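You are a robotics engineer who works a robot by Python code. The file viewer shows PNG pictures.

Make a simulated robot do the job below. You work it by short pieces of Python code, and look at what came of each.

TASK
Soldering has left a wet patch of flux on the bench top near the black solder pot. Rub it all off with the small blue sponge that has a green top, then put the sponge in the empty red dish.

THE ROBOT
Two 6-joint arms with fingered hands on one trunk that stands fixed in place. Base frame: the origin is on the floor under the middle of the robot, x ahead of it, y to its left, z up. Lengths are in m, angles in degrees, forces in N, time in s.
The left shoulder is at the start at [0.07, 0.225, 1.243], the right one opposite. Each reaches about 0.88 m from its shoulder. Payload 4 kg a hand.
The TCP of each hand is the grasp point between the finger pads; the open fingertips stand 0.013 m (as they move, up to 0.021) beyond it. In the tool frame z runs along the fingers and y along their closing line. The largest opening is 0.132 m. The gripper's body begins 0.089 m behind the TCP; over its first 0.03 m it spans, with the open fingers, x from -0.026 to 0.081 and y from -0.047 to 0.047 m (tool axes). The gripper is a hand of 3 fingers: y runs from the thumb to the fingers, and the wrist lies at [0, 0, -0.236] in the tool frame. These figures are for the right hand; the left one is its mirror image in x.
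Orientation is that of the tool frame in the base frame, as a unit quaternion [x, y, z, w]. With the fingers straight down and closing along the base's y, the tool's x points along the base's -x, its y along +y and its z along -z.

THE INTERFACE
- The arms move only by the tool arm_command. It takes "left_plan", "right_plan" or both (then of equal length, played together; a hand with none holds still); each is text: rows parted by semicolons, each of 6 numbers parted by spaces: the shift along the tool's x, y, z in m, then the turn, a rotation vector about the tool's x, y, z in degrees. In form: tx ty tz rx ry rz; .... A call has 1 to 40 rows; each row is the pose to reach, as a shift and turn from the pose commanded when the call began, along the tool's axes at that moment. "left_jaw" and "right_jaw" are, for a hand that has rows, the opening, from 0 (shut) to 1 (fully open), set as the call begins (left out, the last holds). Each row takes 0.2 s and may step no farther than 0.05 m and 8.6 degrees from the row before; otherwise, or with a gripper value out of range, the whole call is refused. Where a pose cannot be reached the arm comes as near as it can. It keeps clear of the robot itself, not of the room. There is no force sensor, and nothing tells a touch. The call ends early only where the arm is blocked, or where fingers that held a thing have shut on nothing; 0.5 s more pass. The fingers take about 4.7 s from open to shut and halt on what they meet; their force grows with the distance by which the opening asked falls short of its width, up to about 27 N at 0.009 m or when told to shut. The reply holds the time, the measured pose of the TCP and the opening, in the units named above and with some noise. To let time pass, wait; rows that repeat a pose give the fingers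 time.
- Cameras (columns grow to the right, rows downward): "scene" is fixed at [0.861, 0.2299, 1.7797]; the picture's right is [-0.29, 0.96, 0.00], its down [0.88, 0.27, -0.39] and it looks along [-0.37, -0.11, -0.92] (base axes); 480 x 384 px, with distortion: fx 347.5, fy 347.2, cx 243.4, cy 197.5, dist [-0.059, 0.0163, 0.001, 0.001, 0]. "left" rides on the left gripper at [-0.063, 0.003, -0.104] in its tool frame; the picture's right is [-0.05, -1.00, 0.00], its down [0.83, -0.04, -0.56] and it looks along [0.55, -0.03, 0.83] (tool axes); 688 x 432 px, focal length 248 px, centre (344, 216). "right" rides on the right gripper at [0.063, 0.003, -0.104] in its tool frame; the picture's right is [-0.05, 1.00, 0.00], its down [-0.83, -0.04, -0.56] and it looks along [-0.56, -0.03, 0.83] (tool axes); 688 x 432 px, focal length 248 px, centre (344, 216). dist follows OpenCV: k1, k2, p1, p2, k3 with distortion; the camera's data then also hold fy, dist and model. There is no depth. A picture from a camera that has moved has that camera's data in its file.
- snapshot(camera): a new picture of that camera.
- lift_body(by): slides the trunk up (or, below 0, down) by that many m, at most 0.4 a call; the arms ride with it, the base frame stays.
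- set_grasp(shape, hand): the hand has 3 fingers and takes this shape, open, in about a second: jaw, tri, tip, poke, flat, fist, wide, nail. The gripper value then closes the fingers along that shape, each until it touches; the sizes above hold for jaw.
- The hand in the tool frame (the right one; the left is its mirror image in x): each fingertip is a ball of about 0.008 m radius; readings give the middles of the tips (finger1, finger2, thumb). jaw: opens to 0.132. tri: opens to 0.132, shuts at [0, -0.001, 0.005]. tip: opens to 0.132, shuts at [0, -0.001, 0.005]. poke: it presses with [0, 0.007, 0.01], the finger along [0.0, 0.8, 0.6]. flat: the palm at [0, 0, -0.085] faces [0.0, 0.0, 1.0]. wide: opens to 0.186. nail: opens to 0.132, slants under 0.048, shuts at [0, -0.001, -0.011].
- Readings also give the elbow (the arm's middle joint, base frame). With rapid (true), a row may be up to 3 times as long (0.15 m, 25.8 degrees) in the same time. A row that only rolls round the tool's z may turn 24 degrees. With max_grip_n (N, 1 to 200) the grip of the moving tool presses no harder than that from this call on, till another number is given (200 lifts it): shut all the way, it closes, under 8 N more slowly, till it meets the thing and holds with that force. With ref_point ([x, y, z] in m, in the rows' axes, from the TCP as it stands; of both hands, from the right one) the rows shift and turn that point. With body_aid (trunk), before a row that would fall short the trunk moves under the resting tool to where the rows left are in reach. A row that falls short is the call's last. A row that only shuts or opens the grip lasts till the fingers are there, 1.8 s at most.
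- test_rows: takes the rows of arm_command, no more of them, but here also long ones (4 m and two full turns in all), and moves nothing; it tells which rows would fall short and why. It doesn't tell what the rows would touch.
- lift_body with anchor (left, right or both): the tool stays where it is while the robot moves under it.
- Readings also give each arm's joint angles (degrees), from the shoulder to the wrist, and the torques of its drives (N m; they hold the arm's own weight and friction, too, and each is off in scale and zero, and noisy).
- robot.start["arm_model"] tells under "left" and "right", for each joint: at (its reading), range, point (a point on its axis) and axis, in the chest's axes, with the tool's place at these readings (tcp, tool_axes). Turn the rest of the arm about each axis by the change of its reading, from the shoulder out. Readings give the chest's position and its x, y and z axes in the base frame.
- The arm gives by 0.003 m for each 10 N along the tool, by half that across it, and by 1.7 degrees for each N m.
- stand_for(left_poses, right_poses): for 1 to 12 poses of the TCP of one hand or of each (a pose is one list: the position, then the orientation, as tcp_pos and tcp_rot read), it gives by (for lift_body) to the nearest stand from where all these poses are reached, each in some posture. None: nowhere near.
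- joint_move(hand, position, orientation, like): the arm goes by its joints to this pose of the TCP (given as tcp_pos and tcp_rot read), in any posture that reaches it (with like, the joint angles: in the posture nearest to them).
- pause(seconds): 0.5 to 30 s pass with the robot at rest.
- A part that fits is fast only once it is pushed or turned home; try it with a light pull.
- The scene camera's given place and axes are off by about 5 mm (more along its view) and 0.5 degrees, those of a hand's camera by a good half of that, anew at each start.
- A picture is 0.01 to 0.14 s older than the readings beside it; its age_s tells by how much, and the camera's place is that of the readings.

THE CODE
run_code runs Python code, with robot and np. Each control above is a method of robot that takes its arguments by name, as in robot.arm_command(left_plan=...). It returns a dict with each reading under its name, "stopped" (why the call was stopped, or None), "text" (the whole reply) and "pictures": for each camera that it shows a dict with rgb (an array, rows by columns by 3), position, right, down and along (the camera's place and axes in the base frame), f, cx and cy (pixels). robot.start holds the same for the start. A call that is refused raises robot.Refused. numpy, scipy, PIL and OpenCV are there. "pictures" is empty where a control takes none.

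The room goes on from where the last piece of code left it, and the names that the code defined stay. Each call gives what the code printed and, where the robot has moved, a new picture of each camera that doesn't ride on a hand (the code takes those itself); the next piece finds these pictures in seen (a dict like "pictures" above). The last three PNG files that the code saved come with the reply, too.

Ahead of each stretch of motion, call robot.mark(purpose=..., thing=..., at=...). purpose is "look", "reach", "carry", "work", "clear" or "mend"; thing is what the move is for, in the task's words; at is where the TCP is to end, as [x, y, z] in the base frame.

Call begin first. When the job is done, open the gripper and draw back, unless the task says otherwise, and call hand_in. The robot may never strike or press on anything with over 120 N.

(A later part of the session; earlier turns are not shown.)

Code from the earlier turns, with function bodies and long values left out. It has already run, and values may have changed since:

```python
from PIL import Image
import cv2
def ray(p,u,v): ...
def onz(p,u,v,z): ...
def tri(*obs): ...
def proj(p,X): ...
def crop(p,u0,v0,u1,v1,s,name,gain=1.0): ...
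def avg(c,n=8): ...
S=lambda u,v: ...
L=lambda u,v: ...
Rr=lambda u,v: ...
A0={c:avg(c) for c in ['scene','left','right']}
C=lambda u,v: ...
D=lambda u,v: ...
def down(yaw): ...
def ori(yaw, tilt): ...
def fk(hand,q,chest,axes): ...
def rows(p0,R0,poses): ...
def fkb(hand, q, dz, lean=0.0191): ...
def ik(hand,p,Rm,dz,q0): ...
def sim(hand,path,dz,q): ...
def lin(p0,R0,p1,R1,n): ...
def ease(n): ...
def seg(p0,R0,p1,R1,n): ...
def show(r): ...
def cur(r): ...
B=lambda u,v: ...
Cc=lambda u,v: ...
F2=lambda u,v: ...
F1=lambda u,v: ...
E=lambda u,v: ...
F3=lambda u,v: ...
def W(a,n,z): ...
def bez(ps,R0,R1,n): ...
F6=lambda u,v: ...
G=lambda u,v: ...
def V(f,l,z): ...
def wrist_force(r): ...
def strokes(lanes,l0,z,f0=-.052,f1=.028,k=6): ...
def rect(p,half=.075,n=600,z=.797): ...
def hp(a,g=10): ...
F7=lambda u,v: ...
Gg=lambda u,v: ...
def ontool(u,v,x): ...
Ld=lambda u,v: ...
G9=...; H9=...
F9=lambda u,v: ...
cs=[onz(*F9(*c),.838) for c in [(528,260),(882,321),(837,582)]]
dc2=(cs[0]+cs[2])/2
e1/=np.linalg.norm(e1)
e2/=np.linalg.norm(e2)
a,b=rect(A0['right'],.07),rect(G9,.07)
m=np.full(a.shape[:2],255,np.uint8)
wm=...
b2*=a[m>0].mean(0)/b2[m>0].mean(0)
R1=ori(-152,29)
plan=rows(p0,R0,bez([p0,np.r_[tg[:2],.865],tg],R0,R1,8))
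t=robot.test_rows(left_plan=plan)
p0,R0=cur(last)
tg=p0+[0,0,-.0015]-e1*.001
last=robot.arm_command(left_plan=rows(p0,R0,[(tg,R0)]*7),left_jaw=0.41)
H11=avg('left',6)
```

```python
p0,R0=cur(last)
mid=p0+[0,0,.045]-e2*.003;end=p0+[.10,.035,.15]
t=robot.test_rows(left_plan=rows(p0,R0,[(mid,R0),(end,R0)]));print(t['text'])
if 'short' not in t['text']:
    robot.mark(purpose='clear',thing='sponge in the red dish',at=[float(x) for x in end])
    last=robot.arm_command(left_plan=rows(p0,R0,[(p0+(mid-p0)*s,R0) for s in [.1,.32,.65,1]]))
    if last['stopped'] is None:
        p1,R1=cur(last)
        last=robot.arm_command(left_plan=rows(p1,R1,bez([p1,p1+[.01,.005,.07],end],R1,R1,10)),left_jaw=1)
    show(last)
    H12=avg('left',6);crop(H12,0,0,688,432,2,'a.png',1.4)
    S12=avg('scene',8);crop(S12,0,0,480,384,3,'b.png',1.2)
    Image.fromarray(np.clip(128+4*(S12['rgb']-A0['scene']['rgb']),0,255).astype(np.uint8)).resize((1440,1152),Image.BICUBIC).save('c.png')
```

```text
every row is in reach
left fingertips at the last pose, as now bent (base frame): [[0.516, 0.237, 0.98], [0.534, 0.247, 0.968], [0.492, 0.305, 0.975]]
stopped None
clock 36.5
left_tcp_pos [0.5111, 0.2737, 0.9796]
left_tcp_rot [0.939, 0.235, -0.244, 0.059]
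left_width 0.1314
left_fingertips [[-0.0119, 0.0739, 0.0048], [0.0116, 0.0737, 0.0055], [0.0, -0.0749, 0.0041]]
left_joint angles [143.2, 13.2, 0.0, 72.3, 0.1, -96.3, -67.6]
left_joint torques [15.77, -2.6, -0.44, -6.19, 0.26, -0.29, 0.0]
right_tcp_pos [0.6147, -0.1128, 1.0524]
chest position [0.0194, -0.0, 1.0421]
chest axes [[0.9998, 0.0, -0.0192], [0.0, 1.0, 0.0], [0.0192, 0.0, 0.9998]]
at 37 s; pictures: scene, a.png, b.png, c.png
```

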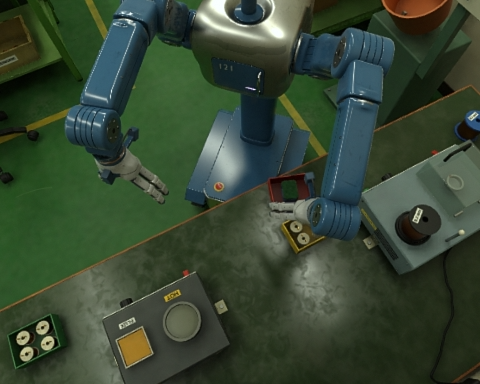

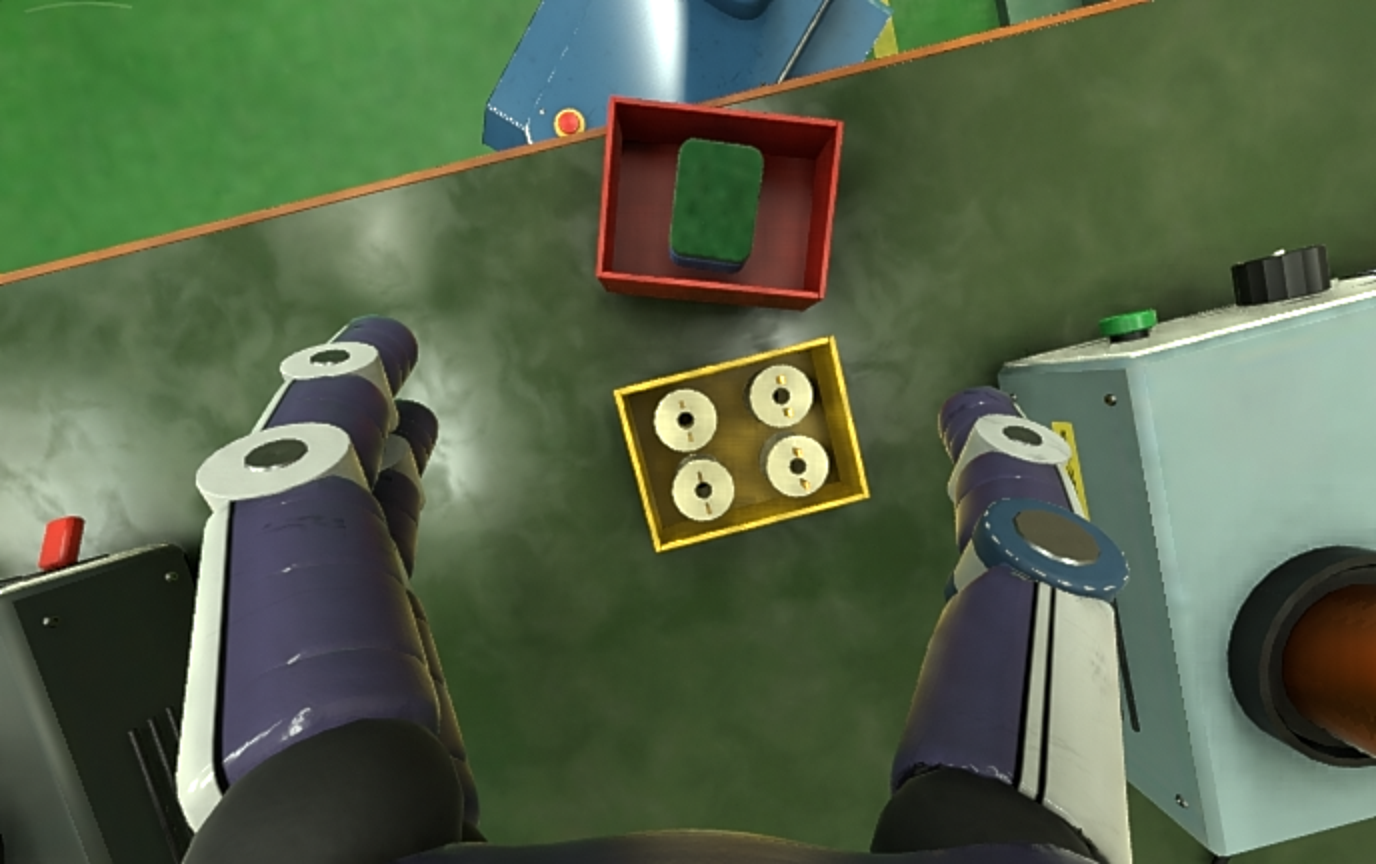

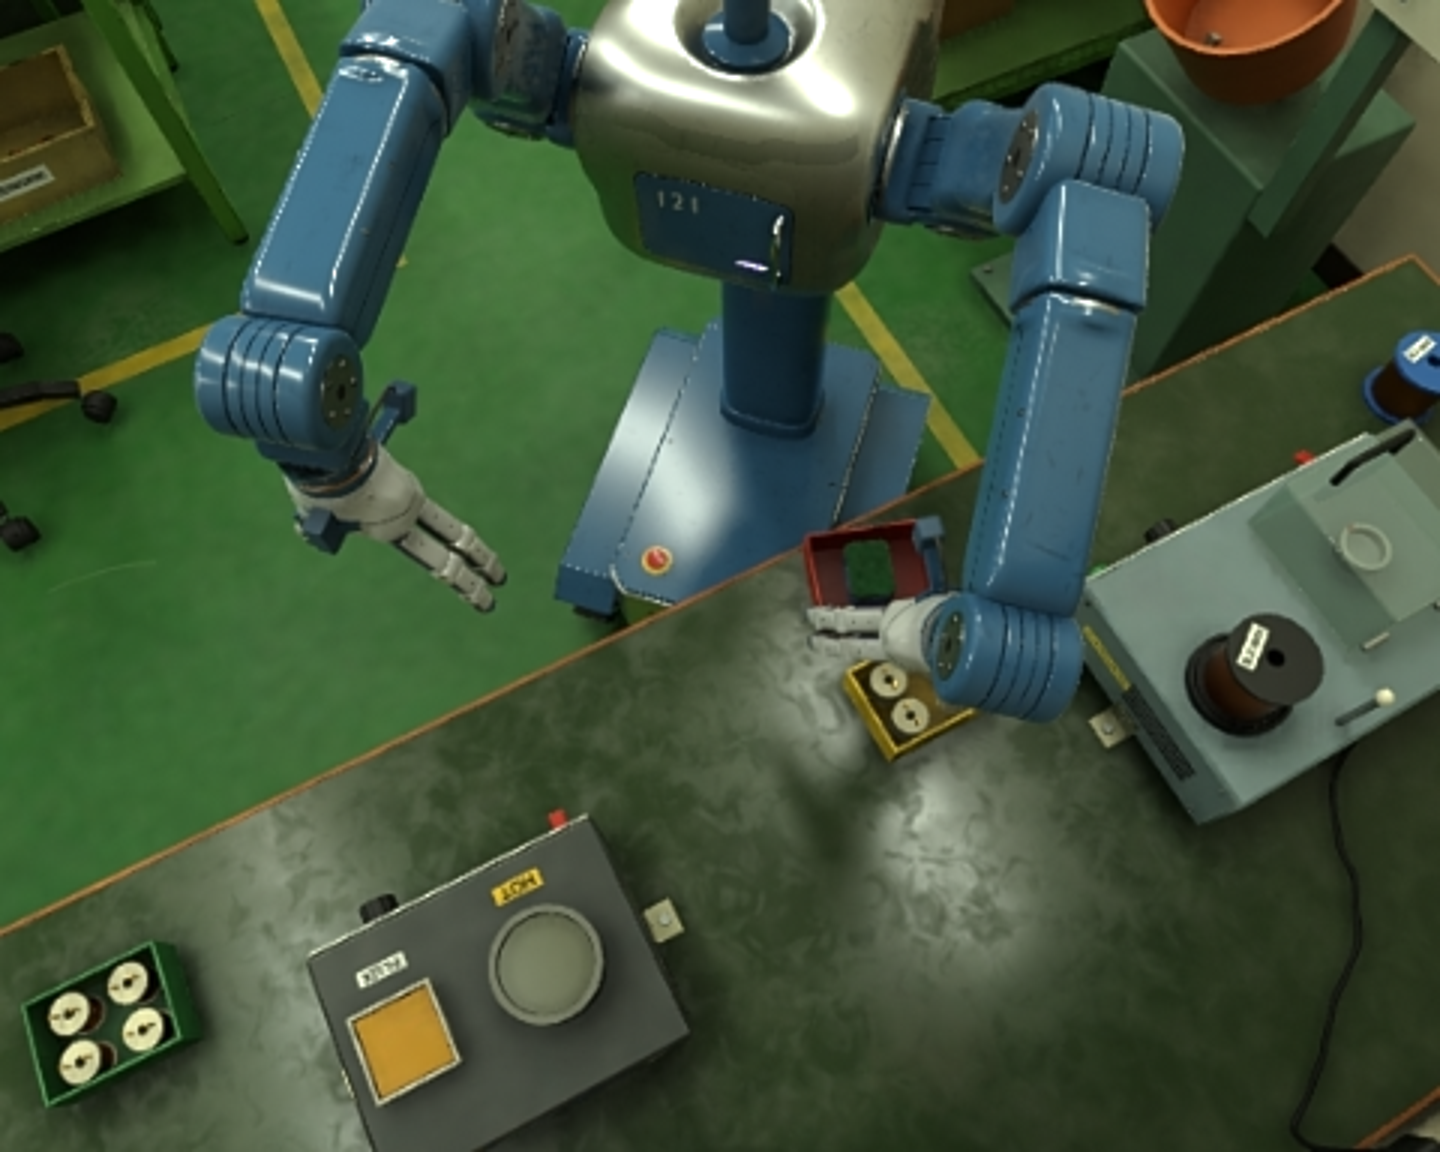

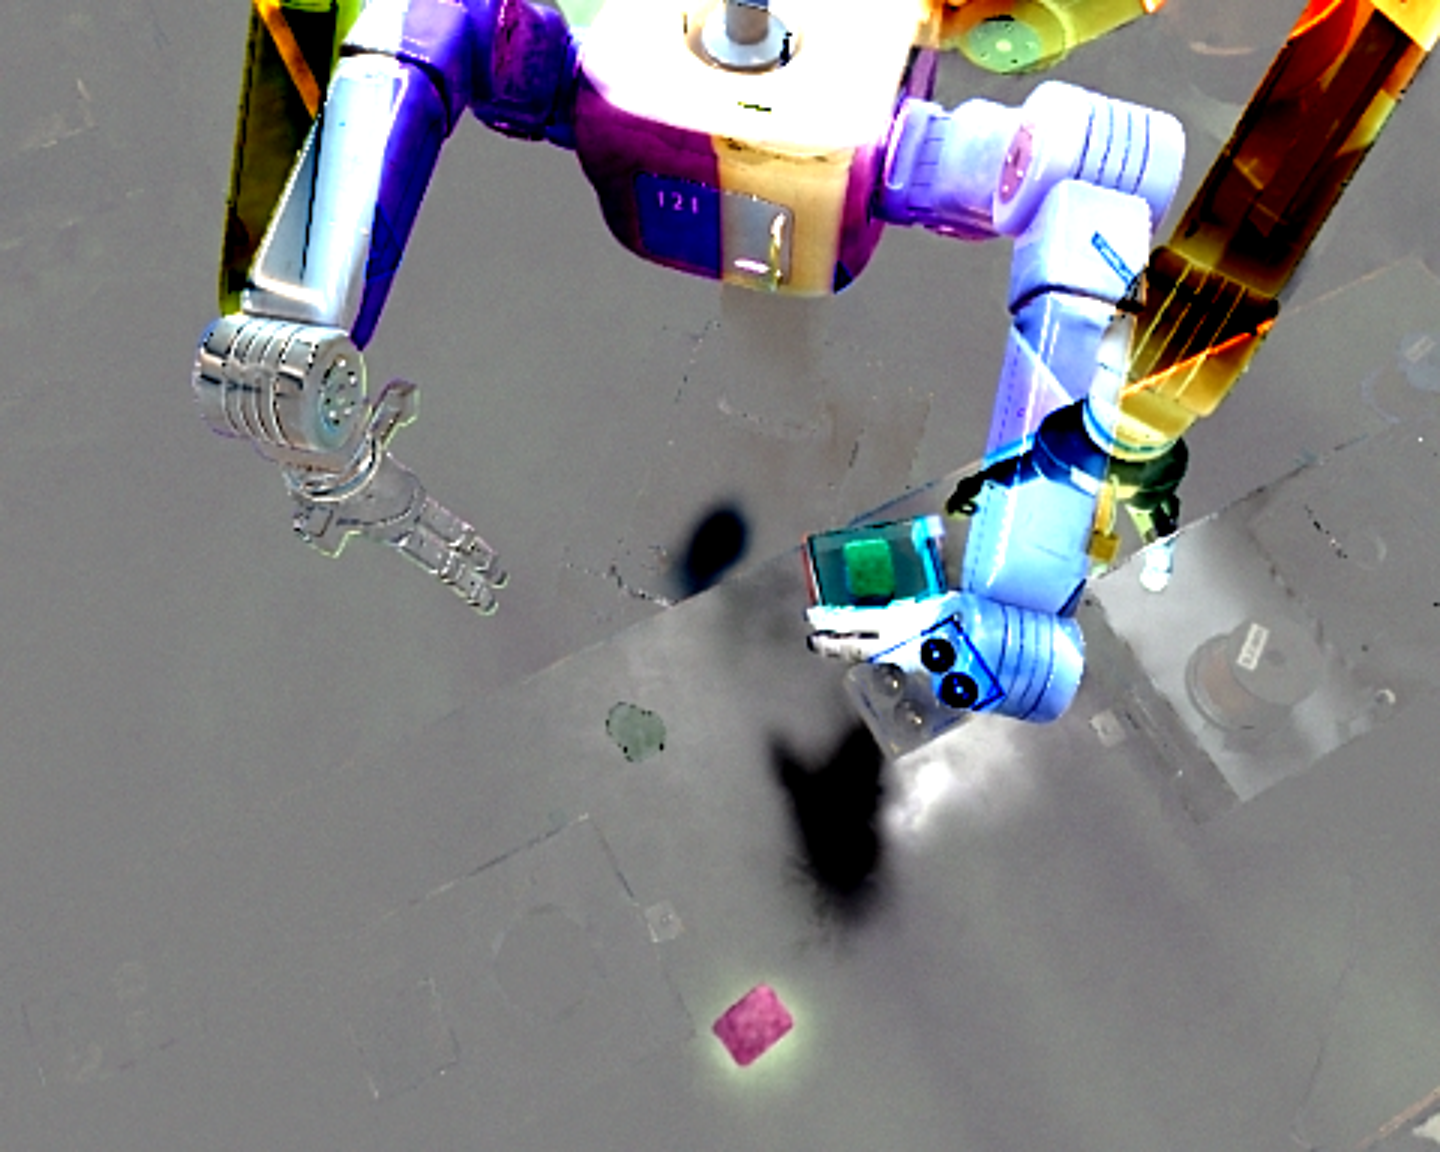

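Request:
hand_in()

```text
Handed in.
```

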